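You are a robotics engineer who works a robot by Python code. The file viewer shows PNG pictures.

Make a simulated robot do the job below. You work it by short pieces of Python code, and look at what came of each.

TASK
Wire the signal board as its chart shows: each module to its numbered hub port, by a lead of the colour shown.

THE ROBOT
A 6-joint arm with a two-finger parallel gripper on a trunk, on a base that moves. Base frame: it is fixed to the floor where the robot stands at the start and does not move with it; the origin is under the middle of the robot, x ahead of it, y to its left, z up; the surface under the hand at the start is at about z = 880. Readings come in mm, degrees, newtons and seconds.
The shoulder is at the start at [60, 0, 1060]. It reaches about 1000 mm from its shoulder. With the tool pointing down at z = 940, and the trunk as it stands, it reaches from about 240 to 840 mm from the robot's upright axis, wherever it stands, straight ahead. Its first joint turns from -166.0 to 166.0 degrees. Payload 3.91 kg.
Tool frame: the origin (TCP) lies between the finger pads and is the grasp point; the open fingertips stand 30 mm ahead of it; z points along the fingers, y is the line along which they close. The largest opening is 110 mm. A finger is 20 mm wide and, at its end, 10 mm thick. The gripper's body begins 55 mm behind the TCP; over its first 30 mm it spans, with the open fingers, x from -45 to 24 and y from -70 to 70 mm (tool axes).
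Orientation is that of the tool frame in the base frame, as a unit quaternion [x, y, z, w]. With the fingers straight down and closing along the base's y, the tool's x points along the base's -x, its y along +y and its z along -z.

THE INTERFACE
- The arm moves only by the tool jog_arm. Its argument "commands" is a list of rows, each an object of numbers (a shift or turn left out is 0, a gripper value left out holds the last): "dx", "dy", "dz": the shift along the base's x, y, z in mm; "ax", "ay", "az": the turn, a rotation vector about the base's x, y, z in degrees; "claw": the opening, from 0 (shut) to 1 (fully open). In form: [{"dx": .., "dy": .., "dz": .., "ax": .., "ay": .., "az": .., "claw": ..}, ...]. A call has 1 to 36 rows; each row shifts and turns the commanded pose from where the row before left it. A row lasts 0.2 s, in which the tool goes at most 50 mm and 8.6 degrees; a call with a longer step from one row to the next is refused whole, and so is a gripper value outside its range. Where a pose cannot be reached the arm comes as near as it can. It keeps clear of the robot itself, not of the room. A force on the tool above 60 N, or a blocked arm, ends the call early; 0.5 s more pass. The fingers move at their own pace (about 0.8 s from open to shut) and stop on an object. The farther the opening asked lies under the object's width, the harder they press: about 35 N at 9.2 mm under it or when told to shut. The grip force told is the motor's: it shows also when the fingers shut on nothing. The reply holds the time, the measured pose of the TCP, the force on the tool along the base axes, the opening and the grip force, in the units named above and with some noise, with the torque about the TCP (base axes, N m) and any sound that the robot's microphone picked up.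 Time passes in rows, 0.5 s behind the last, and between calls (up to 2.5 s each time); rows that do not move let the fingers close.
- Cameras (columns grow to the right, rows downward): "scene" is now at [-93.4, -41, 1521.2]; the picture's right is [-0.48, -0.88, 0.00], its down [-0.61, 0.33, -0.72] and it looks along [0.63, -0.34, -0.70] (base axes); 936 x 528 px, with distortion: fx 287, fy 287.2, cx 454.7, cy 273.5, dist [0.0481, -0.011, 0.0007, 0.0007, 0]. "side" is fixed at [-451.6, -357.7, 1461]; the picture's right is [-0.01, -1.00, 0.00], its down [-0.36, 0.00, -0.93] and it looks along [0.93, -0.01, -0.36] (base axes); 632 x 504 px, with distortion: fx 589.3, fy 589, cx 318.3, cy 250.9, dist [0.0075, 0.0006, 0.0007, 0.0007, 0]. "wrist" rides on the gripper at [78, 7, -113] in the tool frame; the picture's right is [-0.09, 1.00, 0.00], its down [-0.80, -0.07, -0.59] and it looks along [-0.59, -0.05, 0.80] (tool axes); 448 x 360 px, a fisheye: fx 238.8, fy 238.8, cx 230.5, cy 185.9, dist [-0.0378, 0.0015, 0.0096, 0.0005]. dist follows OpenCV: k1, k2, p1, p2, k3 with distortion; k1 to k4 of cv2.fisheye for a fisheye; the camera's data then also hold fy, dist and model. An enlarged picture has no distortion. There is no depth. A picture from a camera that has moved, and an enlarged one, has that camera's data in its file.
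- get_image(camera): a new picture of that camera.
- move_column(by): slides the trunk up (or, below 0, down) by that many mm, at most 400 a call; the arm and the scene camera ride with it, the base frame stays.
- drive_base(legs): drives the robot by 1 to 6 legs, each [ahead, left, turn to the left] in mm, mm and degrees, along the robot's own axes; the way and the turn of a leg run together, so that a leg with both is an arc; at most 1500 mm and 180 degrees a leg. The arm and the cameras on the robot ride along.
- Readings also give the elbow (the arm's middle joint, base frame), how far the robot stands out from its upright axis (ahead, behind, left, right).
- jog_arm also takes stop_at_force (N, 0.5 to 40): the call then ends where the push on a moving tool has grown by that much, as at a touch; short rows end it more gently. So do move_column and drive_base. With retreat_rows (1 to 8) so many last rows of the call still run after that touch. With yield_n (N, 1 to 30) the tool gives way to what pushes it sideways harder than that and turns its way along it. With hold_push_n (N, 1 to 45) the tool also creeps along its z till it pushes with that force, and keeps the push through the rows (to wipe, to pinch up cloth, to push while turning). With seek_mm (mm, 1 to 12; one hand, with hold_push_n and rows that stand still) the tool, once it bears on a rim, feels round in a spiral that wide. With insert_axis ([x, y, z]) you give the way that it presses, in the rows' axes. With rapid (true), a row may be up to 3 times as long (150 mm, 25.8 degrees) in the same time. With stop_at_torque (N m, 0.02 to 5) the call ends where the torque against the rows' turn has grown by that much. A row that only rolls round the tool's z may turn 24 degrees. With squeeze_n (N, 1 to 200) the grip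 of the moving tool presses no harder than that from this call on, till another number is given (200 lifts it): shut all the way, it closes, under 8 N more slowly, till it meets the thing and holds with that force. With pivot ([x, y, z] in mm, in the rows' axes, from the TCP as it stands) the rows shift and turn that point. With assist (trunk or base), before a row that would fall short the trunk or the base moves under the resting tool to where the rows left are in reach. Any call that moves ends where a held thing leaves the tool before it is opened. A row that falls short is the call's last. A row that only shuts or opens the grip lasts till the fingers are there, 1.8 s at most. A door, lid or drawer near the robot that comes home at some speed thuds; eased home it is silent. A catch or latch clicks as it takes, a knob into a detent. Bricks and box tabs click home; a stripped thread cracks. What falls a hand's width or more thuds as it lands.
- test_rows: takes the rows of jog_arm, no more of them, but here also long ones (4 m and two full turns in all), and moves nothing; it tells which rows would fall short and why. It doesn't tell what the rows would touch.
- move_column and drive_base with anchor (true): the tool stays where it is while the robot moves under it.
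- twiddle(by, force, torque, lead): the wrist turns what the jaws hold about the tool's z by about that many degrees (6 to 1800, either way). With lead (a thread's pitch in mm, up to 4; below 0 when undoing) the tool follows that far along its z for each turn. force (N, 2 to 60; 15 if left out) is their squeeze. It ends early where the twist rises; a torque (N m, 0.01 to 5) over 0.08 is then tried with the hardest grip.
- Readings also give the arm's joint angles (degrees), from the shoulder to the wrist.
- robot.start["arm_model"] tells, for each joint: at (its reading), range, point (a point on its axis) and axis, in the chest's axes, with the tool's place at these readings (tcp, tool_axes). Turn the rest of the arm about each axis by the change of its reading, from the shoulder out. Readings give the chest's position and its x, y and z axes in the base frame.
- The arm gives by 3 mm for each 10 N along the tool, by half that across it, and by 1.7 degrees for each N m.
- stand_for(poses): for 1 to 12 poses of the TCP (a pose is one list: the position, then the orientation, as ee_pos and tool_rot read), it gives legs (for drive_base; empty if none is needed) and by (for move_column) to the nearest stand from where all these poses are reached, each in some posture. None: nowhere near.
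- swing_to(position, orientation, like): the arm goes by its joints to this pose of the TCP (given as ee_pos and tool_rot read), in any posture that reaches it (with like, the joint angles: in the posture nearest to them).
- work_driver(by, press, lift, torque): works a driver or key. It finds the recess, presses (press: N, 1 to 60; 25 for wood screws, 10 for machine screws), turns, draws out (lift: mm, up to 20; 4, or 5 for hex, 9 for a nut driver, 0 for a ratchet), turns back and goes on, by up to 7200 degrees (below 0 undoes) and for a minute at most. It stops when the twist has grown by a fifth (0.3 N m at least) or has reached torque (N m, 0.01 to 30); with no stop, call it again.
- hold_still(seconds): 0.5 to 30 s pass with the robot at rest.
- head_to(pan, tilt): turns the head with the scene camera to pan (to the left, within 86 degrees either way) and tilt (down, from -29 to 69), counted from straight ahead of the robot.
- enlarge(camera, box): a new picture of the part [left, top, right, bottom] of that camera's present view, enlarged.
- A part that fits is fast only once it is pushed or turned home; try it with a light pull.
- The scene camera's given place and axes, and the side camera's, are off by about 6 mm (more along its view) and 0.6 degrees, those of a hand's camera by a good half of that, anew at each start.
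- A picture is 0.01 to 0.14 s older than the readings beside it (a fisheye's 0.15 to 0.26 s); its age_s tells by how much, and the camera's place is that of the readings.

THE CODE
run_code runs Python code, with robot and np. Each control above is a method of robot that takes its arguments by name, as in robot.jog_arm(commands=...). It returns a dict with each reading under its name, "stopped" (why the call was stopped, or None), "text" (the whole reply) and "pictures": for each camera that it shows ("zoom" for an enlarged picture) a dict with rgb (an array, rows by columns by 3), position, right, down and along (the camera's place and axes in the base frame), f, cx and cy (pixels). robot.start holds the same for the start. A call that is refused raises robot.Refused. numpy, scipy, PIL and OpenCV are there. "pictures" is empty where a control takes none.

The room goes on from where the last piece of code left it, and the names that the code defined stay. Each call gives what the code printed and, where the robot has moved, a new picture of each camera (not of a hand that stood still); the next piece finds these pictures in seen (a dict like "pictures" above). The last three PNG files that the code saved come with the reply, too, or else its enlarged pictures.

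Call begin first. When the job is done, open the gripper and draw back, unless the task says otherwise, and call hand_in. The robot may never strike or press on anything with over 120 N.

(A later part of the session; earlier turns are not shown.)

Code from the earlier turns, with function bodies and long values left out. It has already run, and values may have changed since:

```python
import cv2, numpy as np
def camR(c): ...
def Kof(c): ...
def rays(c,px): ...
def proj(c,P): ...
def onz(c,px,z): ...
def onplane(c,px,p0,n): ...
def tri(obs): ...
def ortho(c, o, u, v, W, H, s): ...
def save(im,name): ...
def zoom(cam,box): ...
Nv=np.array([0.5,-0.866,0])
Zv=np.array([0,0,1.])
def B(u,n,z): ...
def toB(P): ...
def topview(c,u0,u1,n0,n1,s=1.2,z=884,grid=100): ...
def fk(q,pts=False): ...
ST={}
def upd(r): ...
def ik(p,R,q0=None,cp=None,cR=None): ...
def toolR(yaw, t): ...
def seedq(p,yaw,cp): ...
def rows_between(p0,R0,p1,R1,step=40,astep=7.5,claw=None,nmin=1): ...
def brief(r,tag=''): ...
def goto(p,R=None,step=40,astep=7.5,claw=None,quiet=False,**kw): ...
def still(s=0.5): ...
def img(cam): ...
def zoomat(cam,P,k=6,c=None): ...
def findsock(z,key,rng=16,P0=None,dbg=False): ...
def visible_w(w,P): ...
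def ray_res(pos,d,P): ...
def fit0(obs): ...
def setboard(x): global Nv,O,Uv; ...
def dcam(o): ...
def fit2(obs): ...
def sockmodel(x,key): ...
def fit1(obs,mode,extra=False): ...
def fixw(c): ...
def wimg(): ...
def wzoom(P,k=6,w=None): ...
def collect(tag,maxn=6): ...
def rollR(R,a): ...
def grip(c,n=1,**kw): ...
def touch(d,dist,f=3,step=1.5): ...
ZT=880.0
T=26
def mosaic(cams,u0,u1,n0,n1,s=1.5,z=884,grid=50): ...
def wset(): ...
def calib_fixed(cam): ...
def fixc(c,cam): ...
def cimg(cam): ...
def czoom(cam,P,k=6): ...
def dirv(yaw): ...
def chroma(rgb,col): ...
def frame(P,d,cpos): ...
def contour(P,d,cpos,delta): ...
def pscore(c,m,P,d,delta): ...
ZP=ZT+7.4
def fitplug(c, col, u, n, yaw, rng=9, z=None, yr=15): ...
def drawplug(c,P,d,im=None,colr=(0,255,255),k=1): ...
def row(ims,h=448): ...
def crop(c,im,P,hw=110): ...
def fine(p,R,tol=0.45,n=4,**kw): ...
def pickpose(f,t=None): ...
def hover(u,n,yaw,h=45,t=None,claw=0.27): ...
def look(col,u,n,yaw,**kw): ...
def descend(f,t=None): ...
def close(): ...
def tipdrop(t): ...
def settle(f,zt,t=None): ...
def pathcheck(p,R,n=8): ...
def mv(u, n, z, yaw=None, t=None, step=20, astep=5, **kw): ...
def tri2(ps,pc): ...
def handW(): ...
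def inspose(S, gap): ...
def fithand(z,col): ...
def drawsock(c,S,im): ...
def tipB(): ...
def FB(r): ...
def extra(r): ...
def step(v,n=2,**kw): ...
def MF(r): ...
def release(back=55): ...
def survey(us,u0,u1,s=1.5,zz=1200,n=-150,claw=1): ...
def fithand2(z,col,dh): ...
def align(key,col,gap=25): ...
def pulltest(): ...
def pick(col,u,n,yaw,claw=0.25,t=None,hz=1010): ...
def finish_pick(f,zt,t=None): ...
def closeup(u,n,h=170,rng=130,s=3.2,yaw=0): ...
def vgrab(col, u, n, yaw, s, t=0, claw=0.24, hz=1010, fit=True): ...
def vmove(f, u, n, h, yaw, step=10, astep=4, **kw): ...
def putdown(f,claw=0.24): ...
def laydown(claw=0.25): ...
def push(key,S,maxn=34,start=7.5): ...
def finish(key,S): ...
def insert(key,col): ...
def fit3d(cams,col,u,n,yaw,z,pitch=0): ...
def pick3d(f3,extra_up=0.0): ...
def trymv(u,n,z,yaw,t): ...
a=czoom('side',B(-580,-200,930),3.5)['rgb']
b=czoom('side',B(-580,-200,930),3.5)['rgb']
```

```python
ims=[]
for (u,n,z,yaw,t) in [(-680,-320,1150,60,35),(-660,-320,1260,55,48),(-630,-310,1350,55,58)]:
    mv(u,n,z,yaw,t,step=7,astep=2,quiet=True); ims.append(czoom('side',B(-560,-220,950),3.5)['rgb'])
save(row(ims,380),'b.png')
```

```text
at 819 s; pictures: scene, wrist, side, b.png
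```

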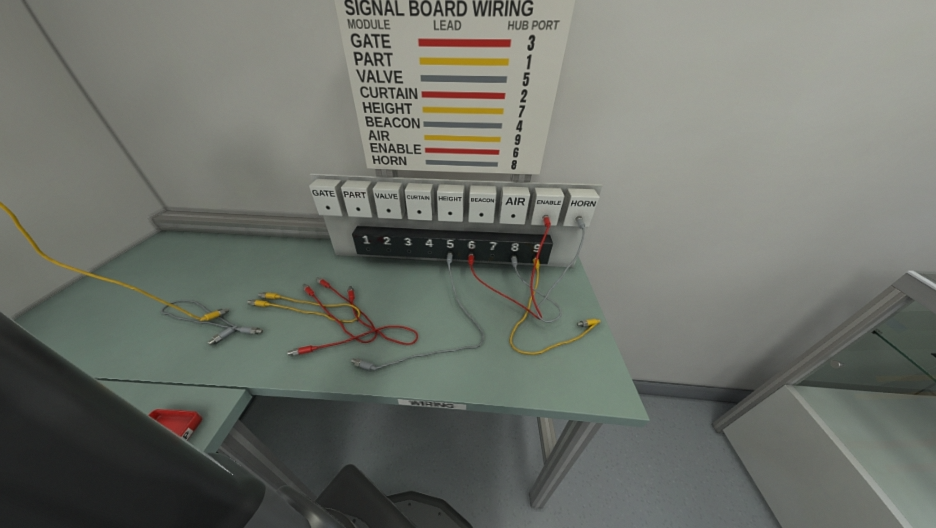

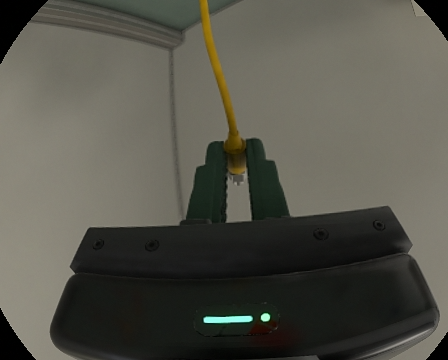

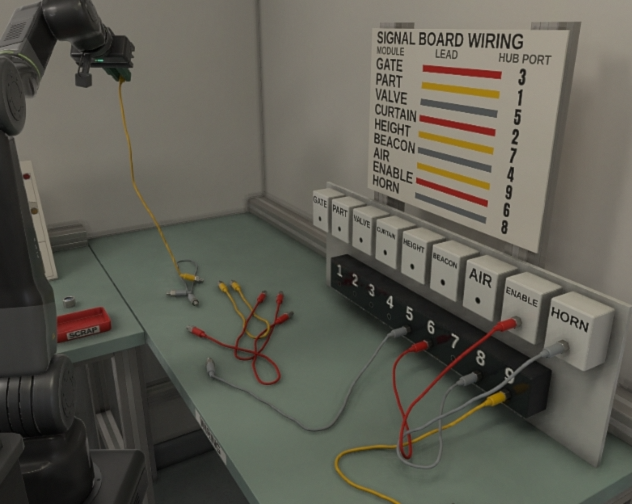

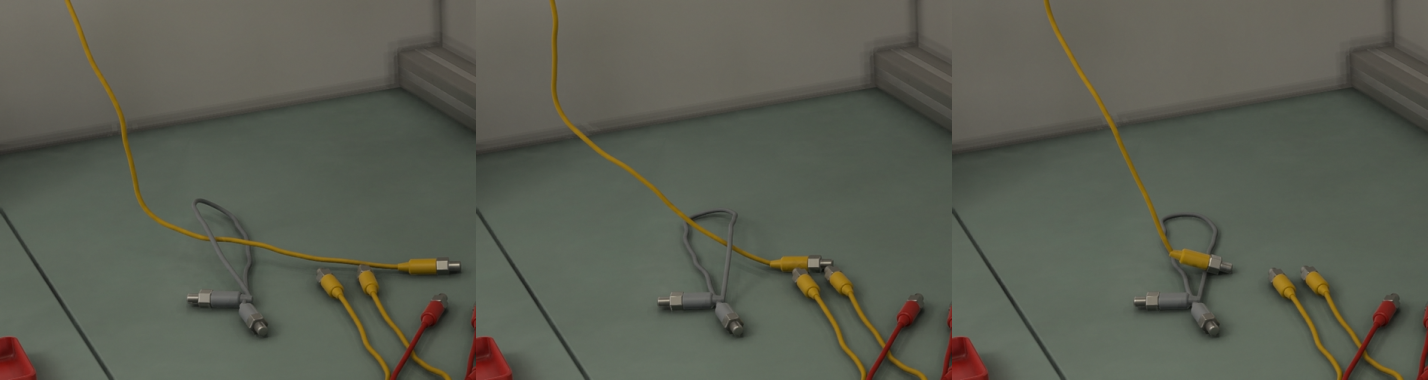

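```python
mv(-570,-240,1400,50,63,step=7,astep=2,quiet=True)
mv(-540,-220,1485,45,70,step=7,astep=2,quiet=True); still(1.0); a=czoom('side',B(-540,-230,950),3.5)['rgb']
mv(-300,-170,1485,20,70,step=8,astep=2,quiet=True)
mv(-20,-200,1485,-15,70,step=8,astep=2,quiet=True)
mv(150,-290,1485,-45,70,step=8,astep=2,quiet=True)
mv(320,-310,1470,-55,68,step=7,astep=2,quiet=True); still(2.5)
save(row([a,czoom('scene',B(280,-320,930),4)['rgb']],380),'b.png'); brief(ST['r'])
```

```text
B [ 300.61 -324.87 1480.1 ] F(u,n,z) [-0.51 -0.28  0.2 ] gap 12.5 grip 35.1 q [105.    8.6  44.3 -10.5  60.    8.9] stop None
at 859 s; pictures: scene, wrist, side, b.png
```

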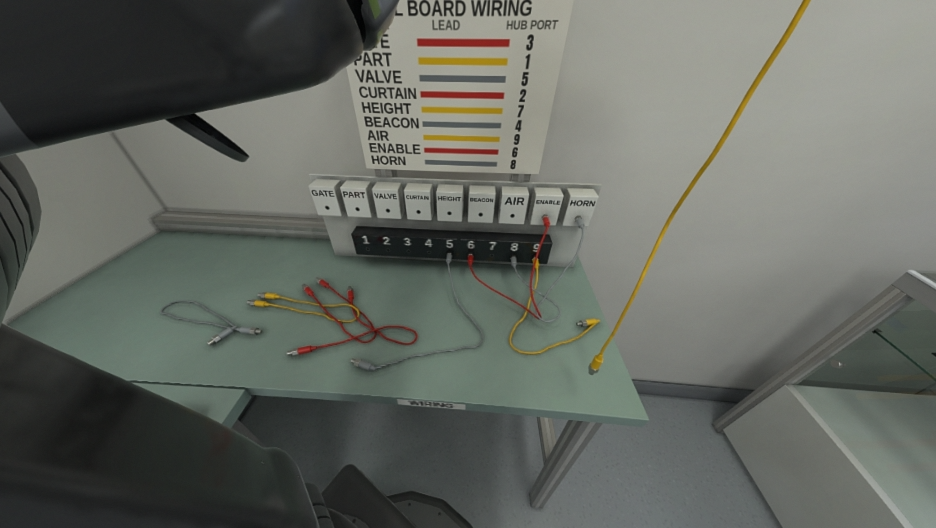

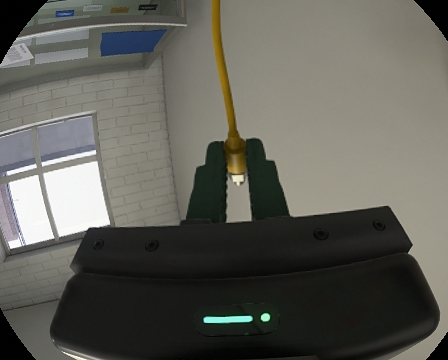

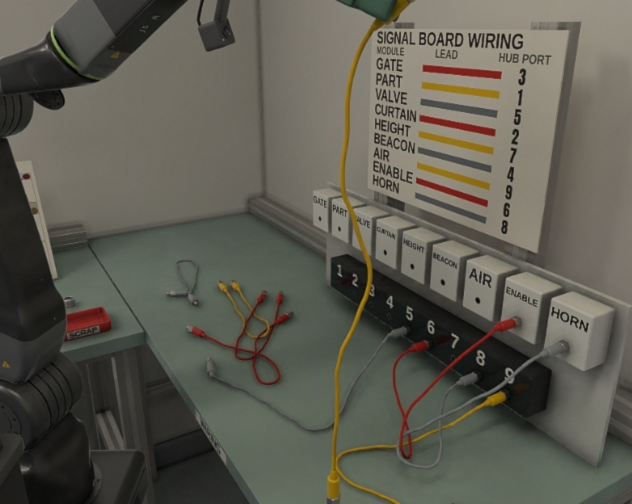

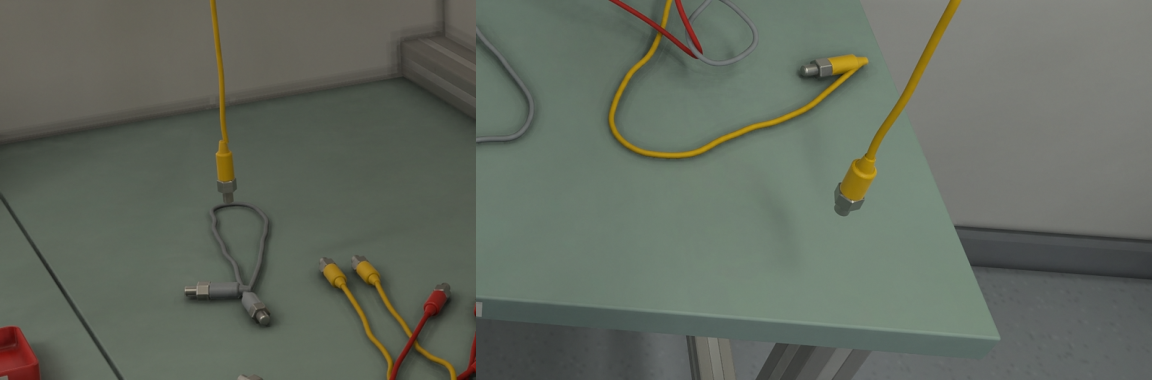

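```python
mv(320,-295,1425,-55,66,step=6,astep=2,quiet=True)
mv(250,-292,1392,-50,62,step=6,astep=2,quiet=True); a=czoom('scene',B(230,-290,900),4)['rgb']
mv(160,-290,1335,-40,55,step=7,astep=2,quiet=True); b=czoom('scene',B(230,-290,900),4)['rgb']
mv(100,-270,1230,-20,42,step=9,astep=2,quiet=True)
mv(95,-190,1100,0,30,step=10,astep=3,quiet=True)
mv(112,-120,1000,0,T,step=10,astep=3,quiet=True); still()
save(row([a[:,150:-100],b[:,150:-100],czoom('side',B(130,-150,950),2.5)['rgb']],380),'b.png')
```

```text
at 880 s; pictures: scene, wrist, side, b.png
```

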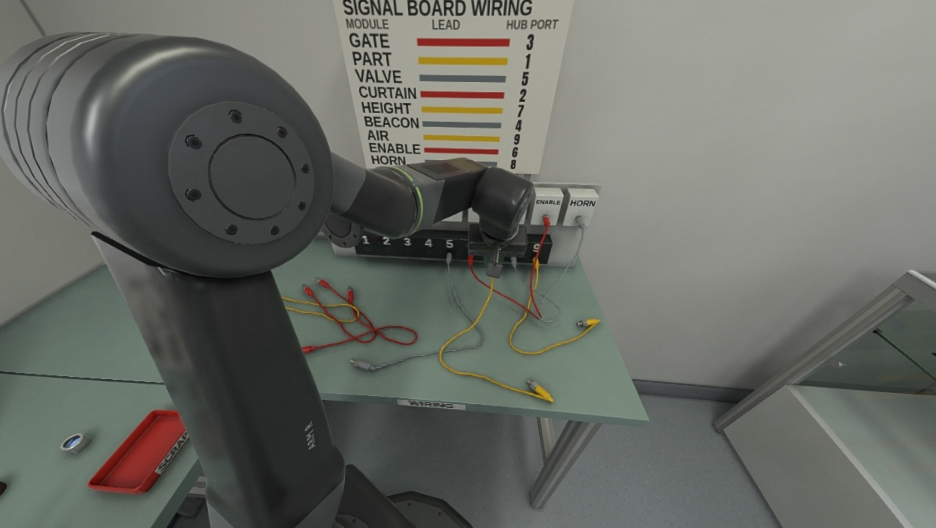

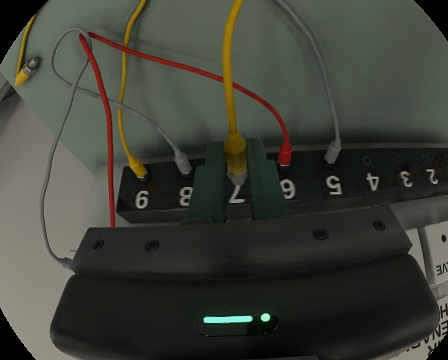

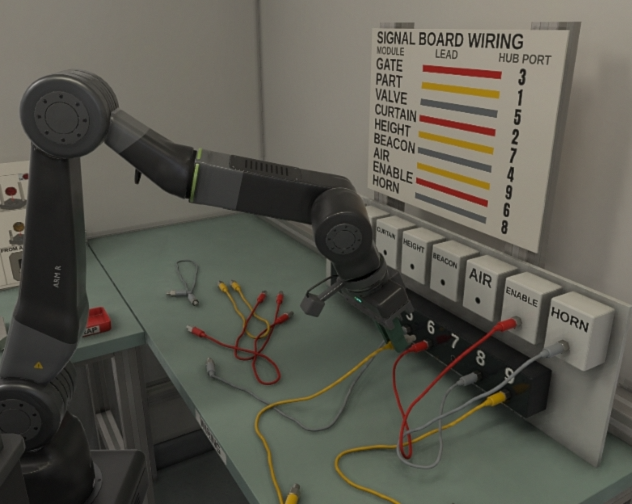

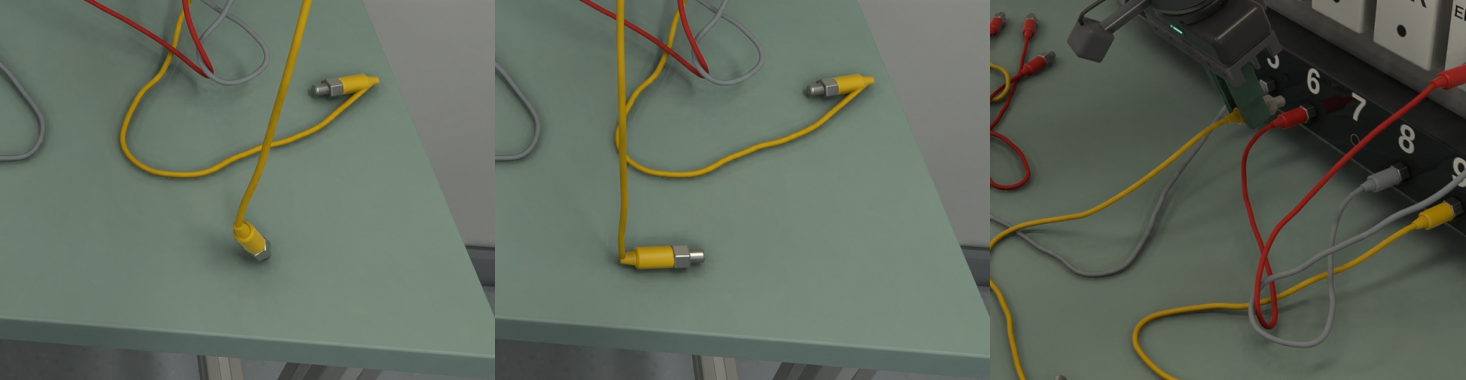

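```python
mv(116,-85,965,0,T,step=8,quiet=True)
if insert(7,'yellow'):
    mv(110,-150,1080,0,20,quiet=True); save(survey([180],-150,420,zz=1220,n=-230),'top.png')
```

```text
align 7 axial -1.3 0.92 sock [ 0.37 -2.   -0.18] 0.85 0.04
push 7 snap True tip [115.65   7.72 941.55] tip-S [-0.61  0.75] F [ -0.57 -14.54   0.03] steps 21 [(17, ['heard: snap'])]
   n/F: -5.9/0 -5.5/0 -5.0/0 -3.6/0 -3.6/1 -3.2/0 -2.6/1 -2.4/2 -2.9/6 -0.1/3 0.2/4 1.2/4 1.6/7 2.4/8 4.3/11 4.6/11 5.6/10 7.3/10 7.7/11 7.7/12 7.7/15
pull [ 2.    3.61 -1.76] moved 0.08 ok True []
released 29.3 []
INSERTED 7
at 917 s; pictures: scene, wrist, side, b.png, top.png
```

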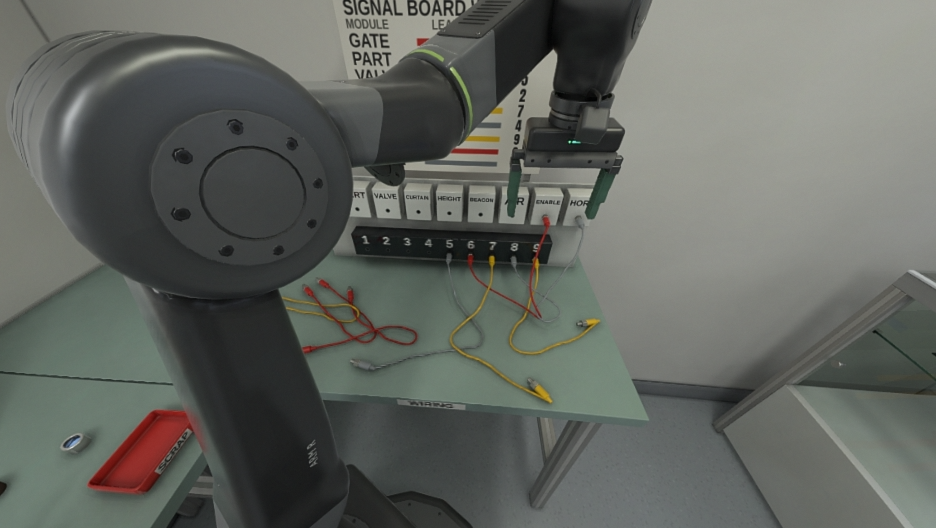

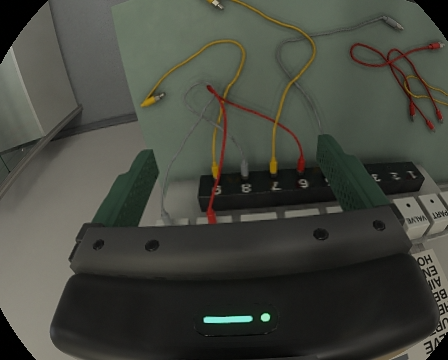

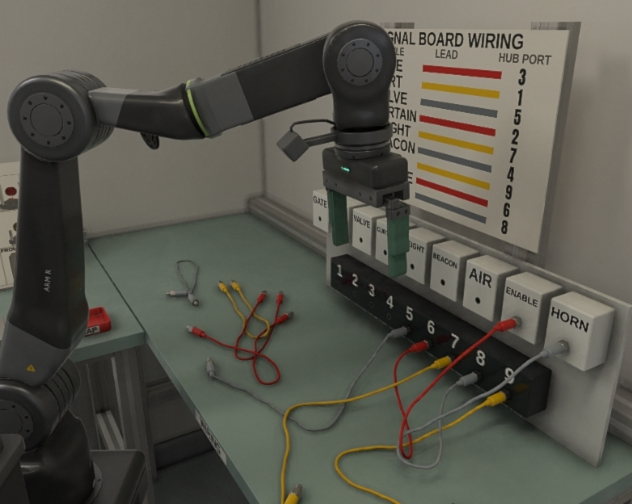

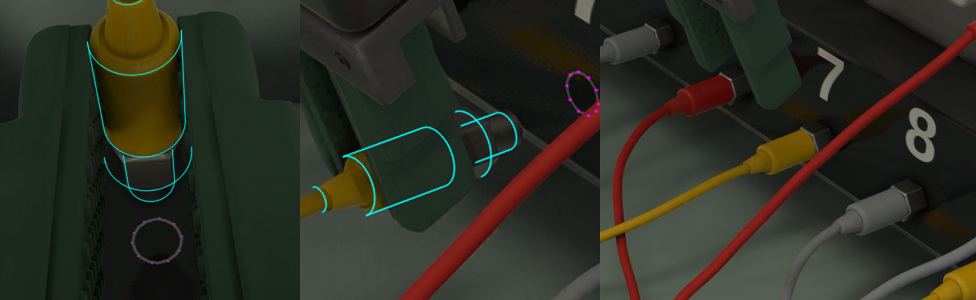

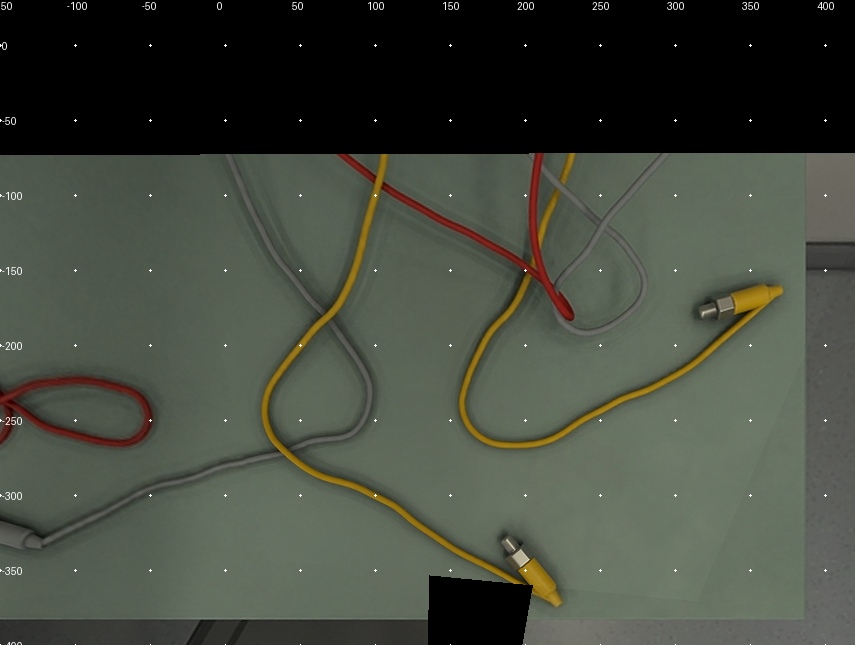

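```python
def vgrab(col,u,n,yaw,s,t=0,claw=0.24,hz=1010,zmin=ZT+1.2,zmax=ZT+6.5):
    R=toolR(yaw,t); TIP=np.array([0,0,30.])
    p=B(u,n,hz)-R@TIP; q,e=pathcheck(p,R,12)
    if e>1.5: raise RuntimeError(f'reach {q} {e}')
    goto(p,R,quiet=True,claw=claw,step=30)
    p=B(u,n,ZT+45)-R@TIP; goto(p,R,quiet=True,step=20); still(0.5)
    f=look(col,u,n,yaw,rng=6)
    R=toolR(f['yaw'],t); c=f['P']+f['d']*s; c[2]=ZT+20; p=c-R@TIP
    goto(p,R,quiet=True,step=10); fine(p,R,0.6,3)
    r=touch(-Zv,ST['p'][2]-tipdrop(t)-zmin,3.0); zt=ST['p'][2]; print('tip at',zt-tipdrop(t),bool(r['stopped']))
    if r['stopped']: step(0.8*Zv)
    z=wzoom(f['P'],4); f['im2']=z['rgb']; ST['f']=f
    if zt-tipdrop(t)>zmax: save(row([f['im'],f['im2']],300),'a.png'); raise RuntimeError('touched high')
    close(); f['Pt']=ST['R'].T@(f['P']-ST['p']); f['z0']=ST['p'][2]; f['t']=t
    save(row([f['im'],f['im2'],wzoom(f['P'],4)['rgb']],300),'a.png'); return f
goto(B(300,-230,1100),toolR(50,0),quiet=True)
f=vgrab('yellow',350,-169,103,7,claw=0.235,zmin=ZT+4.5)
vmove(f,350,-169,12,103,step=4)
vmove(f,342,-152,12,55,step=6); vmove(f,342,-150,10,-5,step=6); putdown(f)
still(); save(wzoom(B(342,-160,888),2.2)['rgb'],'b.png')
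```

```text
plug yellow [ 346.45 -169.77  106.44    0.82]
tip at 883.9 False
closed B [ 327.66 -175.41  914.6 ] F(u,n,z) [-0.19 -0.12  0.2 ] gap 15.0 grip 35.1 q [  99.9   49.7   54.3   -0.2   76.1 -146.6] stop None
down at 0.7999999999999545 True
at 943 s; pictures: scene, wrist, side, a.png, b.png
```

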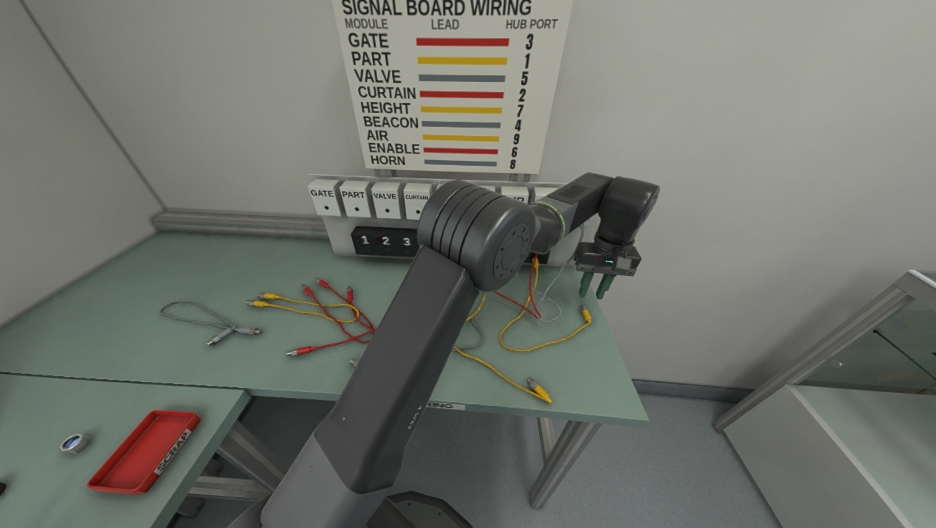

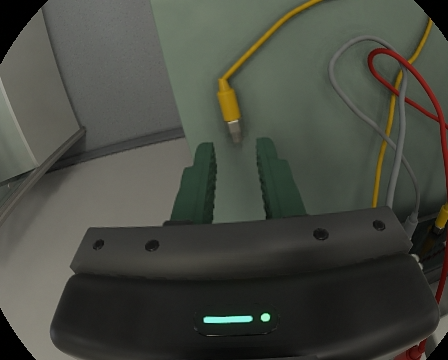

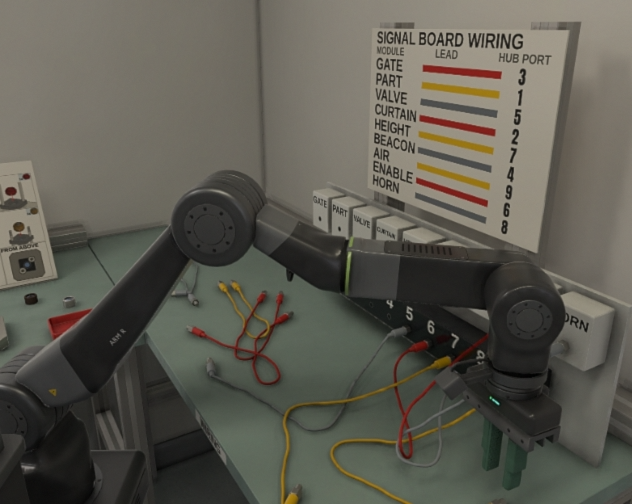

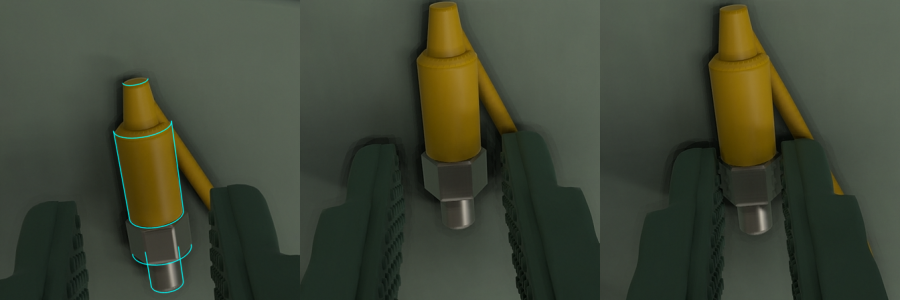

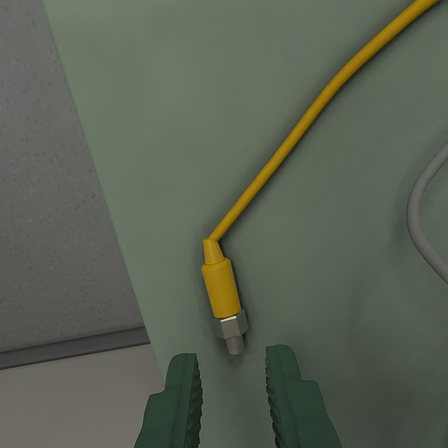

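```python
P=toB(onz(wimg(),[(229,104)],ZP))[0]; print(P)
g=pick('yellow',P[0],P[1],2,hz=965)
mv(325,-240,1000,0,step=10,quiet=True)
mv(200,-270,1100,0,step=10,quiet=True)
mv(156,-200,1100,0,step=10,quiet=True)
mv(156,-105,1072,0,step=10,quiet=True)
insert('AIR','yellow')
```

```text
[ 344.65 -151.66  887.4 ]
plug yellow [ 343.81 -153.72    3.51    0.95]
touch z 911.6 True want 912.2679278039495 err [1.08 1.66]
settle [ 344.87 -151.81    3.58    0.83] shift [ 3.18 -2.36 -0.78]
closed B [ 346.02 -162.3   913.3 ] F(u,n,z) [0.07 0.31 0.1 ] gap 12.6 grip 35.0 q [107.   46.4  59.9  23.4  58.7 -60.9] stop None
in hand dh 0.7 [-1.9   0.84] gap 12.6
align AIR axial -1.9 0.74 sock [ 0.35 -2.    0.96] 0.93 0.02
push AIR snap True tip [ 155.97    9.19 1064.47] tip-S [-0.11 -0.52] F [ -0.91 -14.75  -0.96] steps 23 [(19, ['heard: snap'])]
   n/F: -7.0/1 -6.2/0 -4.3/0 -2.6/-0 -4.1/0 -3.2/-0 -2.6/0 -2.5/0 -2.0/-0 -2.2/1 -2.5/0 -2.0/1 0.8/3 1.1/4 1.6/4 2.5/6 3.9/8 4.2/9 4.8/12 8.5/9 9.2/9 9.2/10 9.2/15
pull [2.93 4.25 0.19] moved 0.53 ok True []
released 29.3 []
INSERTED AIR
at 1000 s; pictures: scene, wrist, side, a.png, b.png
```

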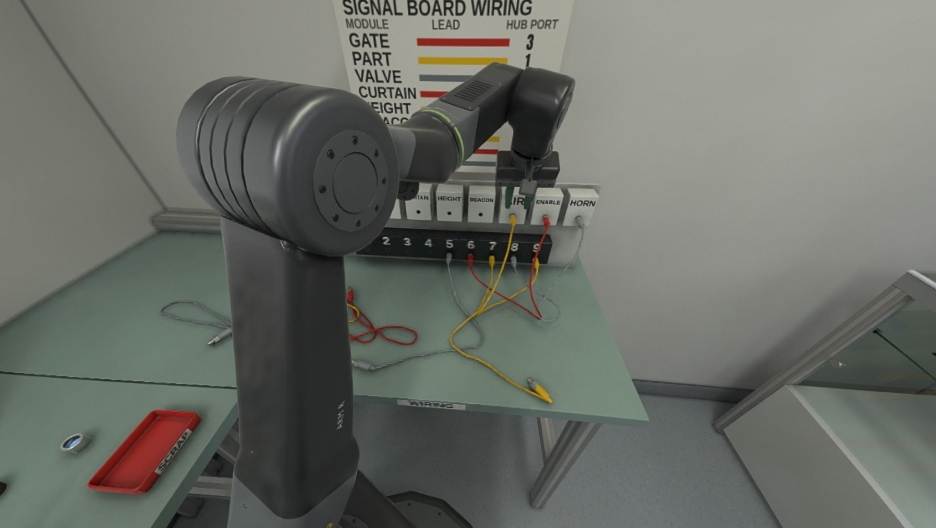

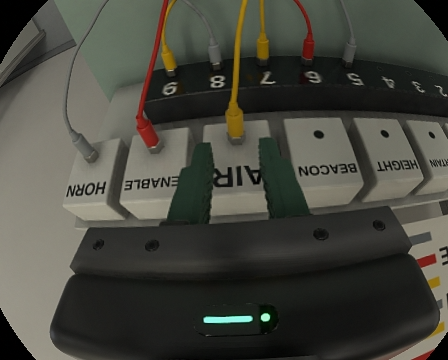

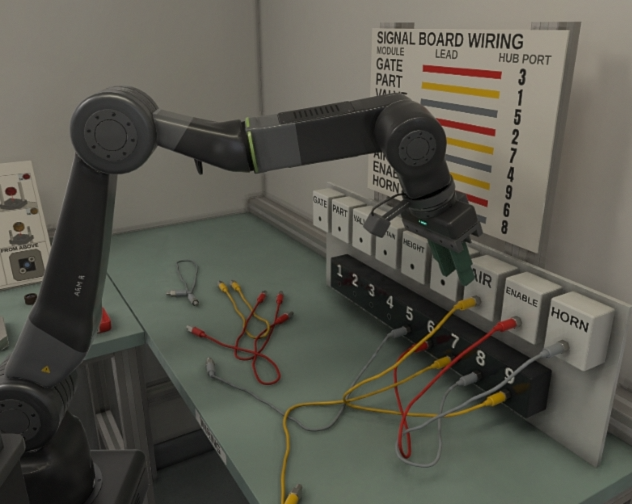

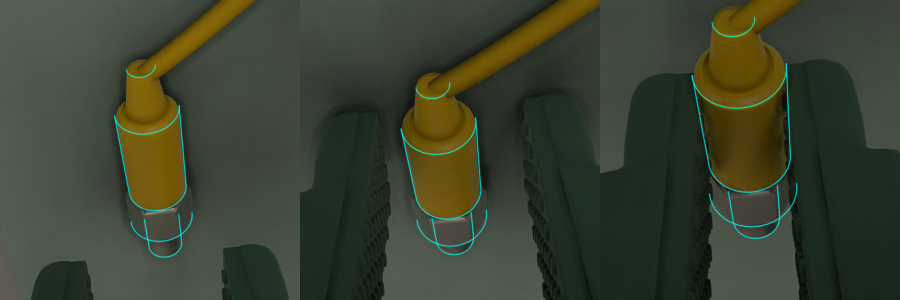

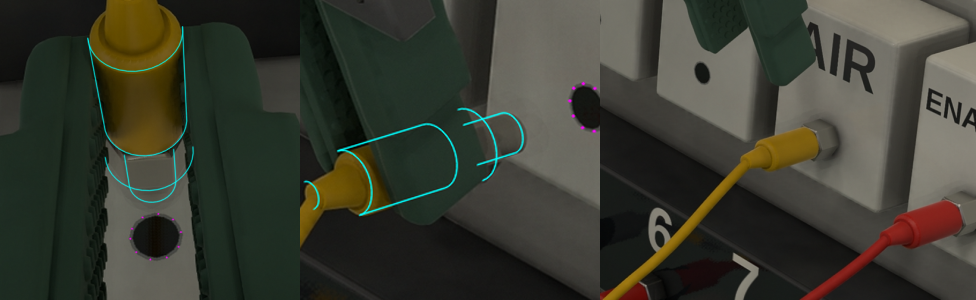

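```python
mv(160,-200,1160,0,15,quiet=True); goto(B(200,-320,1100),toolR(30,0),quiet=True)
f=vgrab('yellow',208,-353,39,7,claw=0.235,zmin=ZT+4.5)
vmove(f,208,-353,12,39,step=4)
vmove(f,225,-325,12,0,step=6); vmove(f,235,-305,10,-55,step=6); putdown(f)
still(); a=wzoom(B(235,-305,888),2.2)['rgb']; print(toB(ST['p']))
goto(ST['p']+150*Zv,quiet=True)
goto(B(-100,-250,1180),toolR(0,5),quiet=True)
m=closeup(-500,-235,h=210,rng=150,s=2.2,yaw=20)
save(row([a,m],560),'top.png')
```

```text
plug yellow [ 208.69 -357.58   39.8     0.84]
tip at 884.9 False
closed B [ 195.69 -342.85  914.9 ] F(u,n,z) [-0.23 -0.79  0.2 ] gap 15.3 grip 34.9 q [101.   25.6  95.7   0.   58.9 -80.6] stop None
down at -1.6999999999999318 False
[ 253.23 -290.81  964.2 ]
at 1035 s; pictures: scene, wrist, side, a.png, top.png
```

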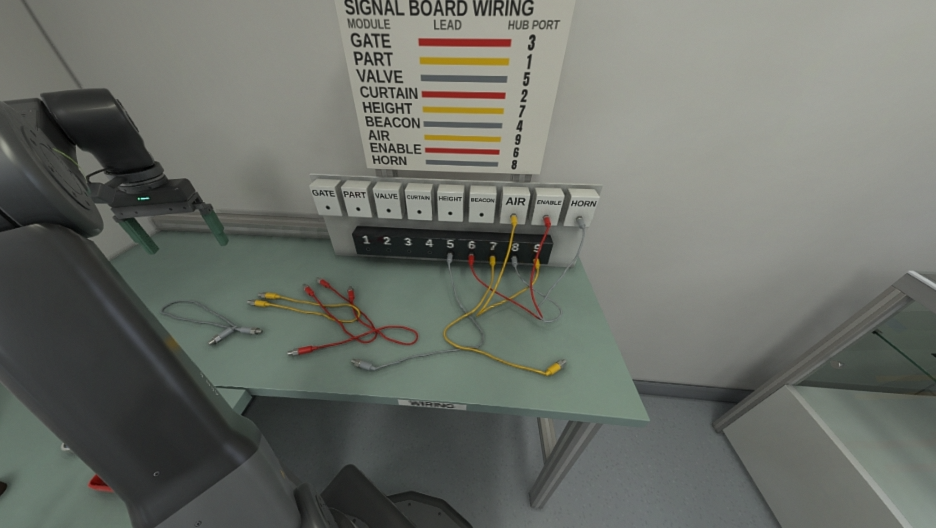

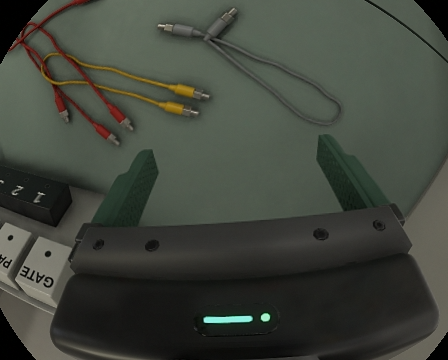

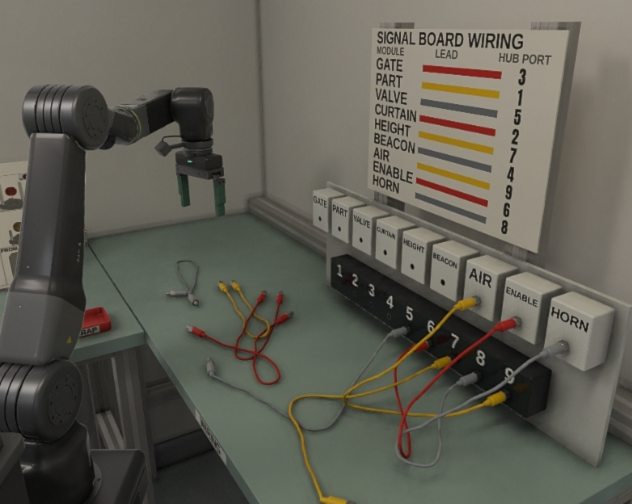

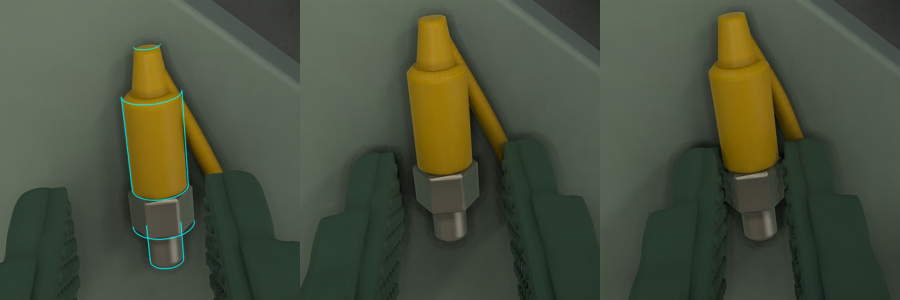

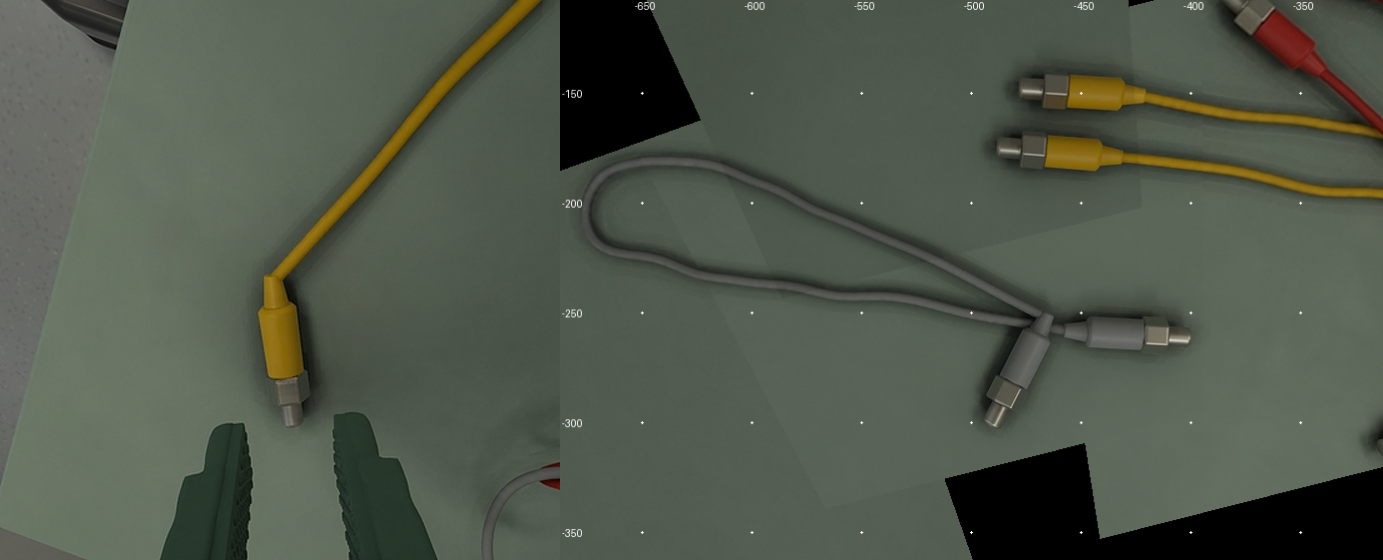

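```python
goto(B(-430,-260,1060),toolR(-50,15),quiet=True,claw=0.24)
g=pick('grey',-435,-259,-92,claw=0.24)
mv(-440,-250,980,-60,step=8,quiet=True)
mv(-490,-230,1130,0,32,step=9,astep=3,quiet=True); a=czoom('side',B(-500,-240,950),3.5)['rgb']
mv(-480,-230,1300,30,52,step=8,astep=2,quiet=True); b=czoom('side',B(-500,-240,950),3.5)['rgb']
mv(-460,-230,1480,35,70,step=7,astep=2,quiet=True); still(1.5); c=czoom('side',B(-500,-240,1000),3.0)['rgb']
save(row([a,b,c],330),'b.png')
```

```text
plug grey [-436.75 -258.4   -93.28    0.43]
touch z 912.1 True want 912.2679278039495 err [1.04 0.68]
settle [-436.82 -258.35  -92.9     0.29] shift [ 0.64 -0.99  0.22]
closed B [-448.44 -257.22  913.  ] F(u,n,z) [ 0.89 -0.06  2.1 ] gap 12.4 grip 35.1 q [  4.9  40.5  78.  -13.9  84.3 151.9] stop None
in hand dh -0.1 [-0.8   0.47] gap 12.4
at 1075 s; pictures: scene, wrist, side, a.png, b.png
```

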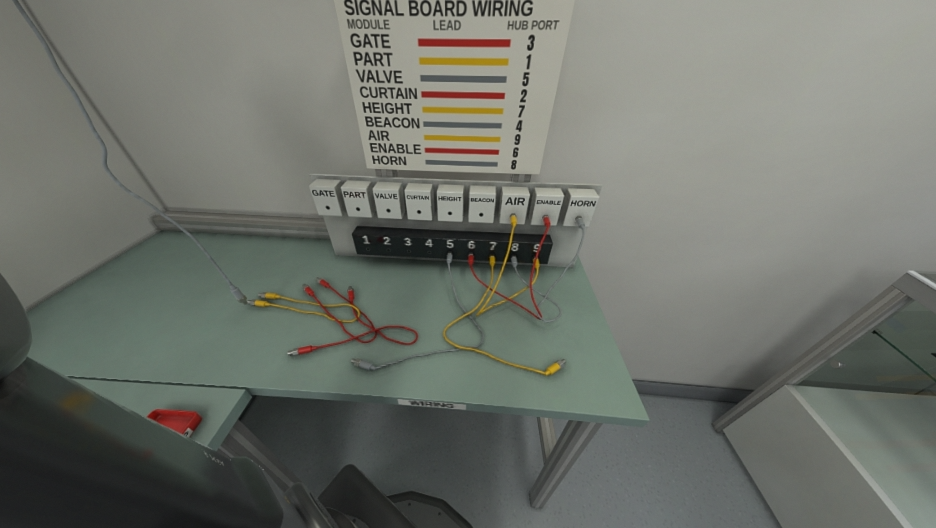

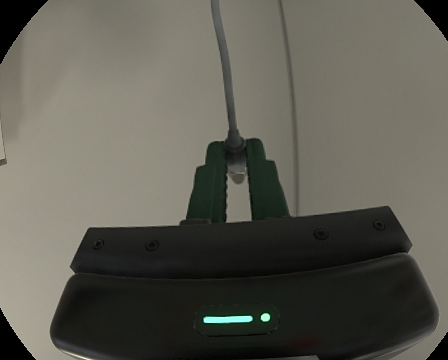

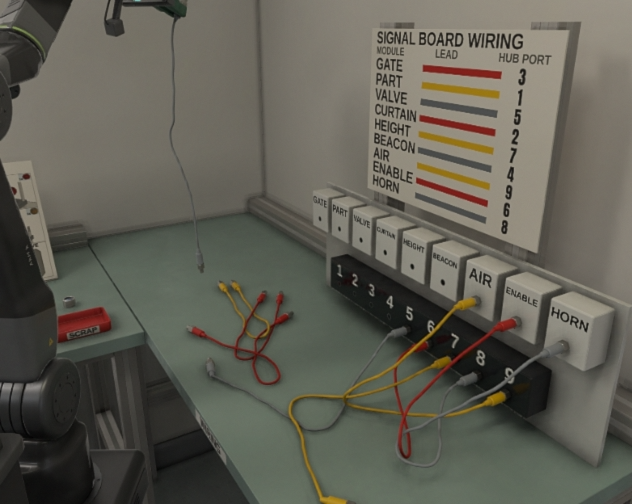

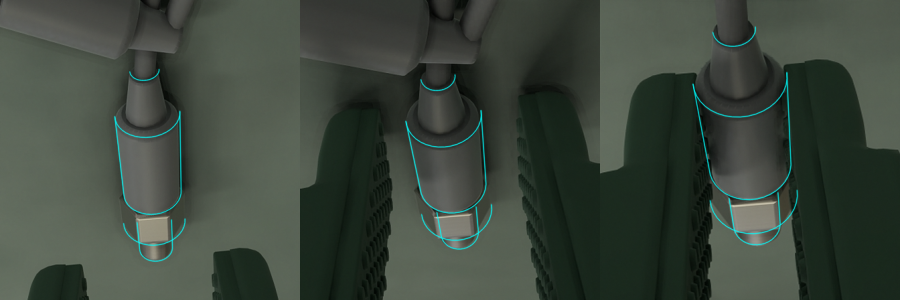

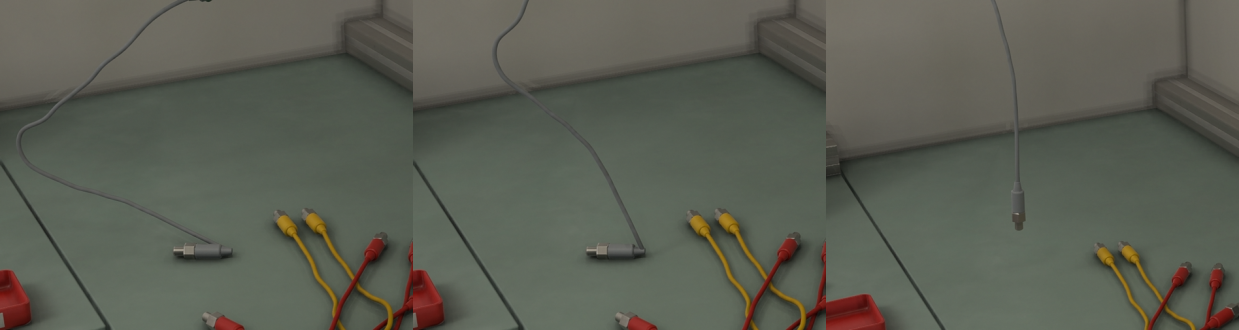

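```python
mv(-165,-95,1475,5,69,step=7,astep=2,quiet=True); still(2.5); print(FB(ST['r']))
mv(-165,-95,1425,5,66,step=6,astep=2,quiet=True); a=czoom('side',B(-140,-170,930),3.5)['rgb']
mv(-150,-170,1392,0,62,step=6,astep=2,quiet=True)
mv(-125,-260,1335,0,53,step=7,astep=2,quiet=True); b=czoom('side',B(-140,-170,930),3.5)['rgb']
mv(-80,-280,1230,0,42,step=9,astep=2,quiet=True)
mv(-50,-220,1100,0,30,step=10,astep=3,quiet=True)
mv(-58,-130,1000,0,T,step=10,astep=3,quiet=True); still()
save(row([a,b,czoom('side',B(-100,-170,930),3)['rgb']],330),'b.png')
```

```text
[-0.2  -0.35 -0.4 ]
at 1116 s; pictures: scene, wrist, side, b.png
```

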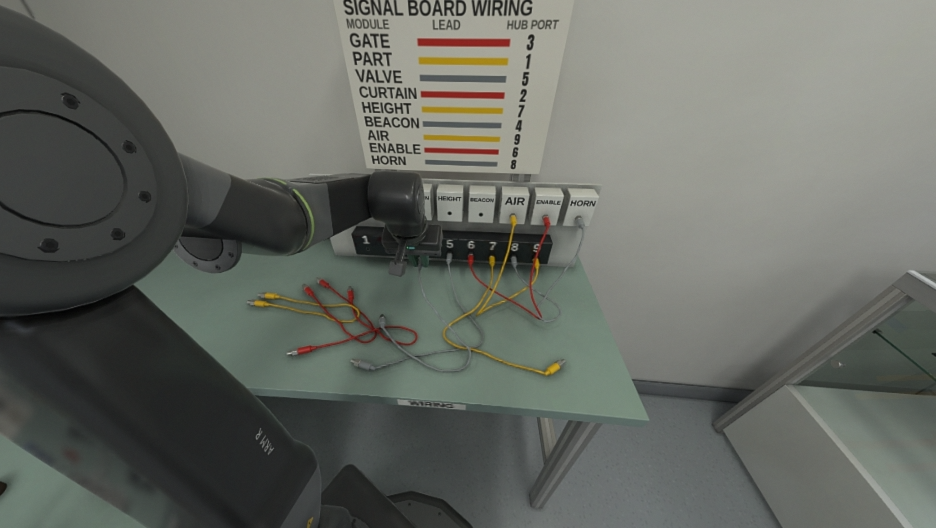

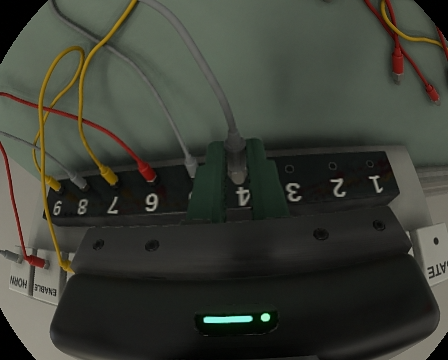

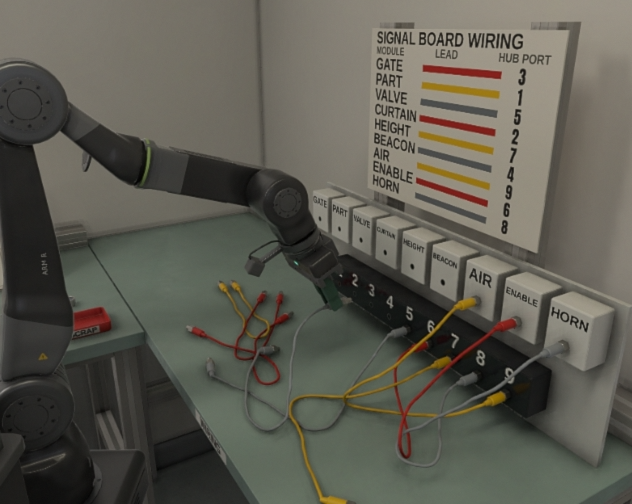

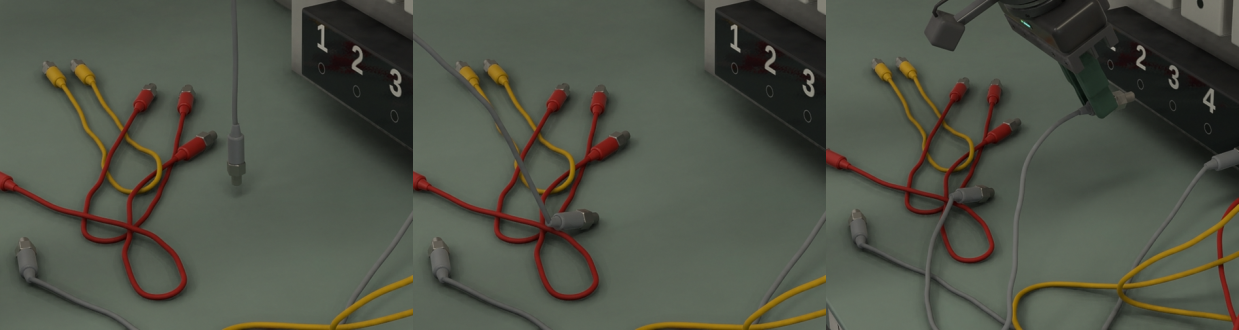

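```python
mv(-58,-85,960,0,T,step=8,quiet=True)
if insert(4,'grey'):
    mv(-58,-150,1080,0,20,quiet=True); save(closeup(-40,-225,h=250,rng=165,s=2.2),'top.png')
```

```text
align 4 axial -1.0 0.41 sock [ 1.41 -2.    1.29] 0.86 0.03
push 4 snap True tip [-57.26   8.1  942.79] tip-S [-0.58  0.53] F [ -0.72 -14.42  -0.26] steps 17 [(13, ['heard: snap'])]
   n/F: -5.5/0 -4.4/0 -5.2/-0 -3.0/2 -2.5/2 -2.2/3 -0.5/4 0.8/4 1.0/5 0.9/7 1.5/9 3.4/9 6.3/10 7.9/9 8.1/10 8.1/13 8.1/14
pull [ 2.34  8.54 -3.33] moved 2.31 ok False []
NOT INSERTED 4
at 1143 s; pictures: scene, wrist, side, b.png
```

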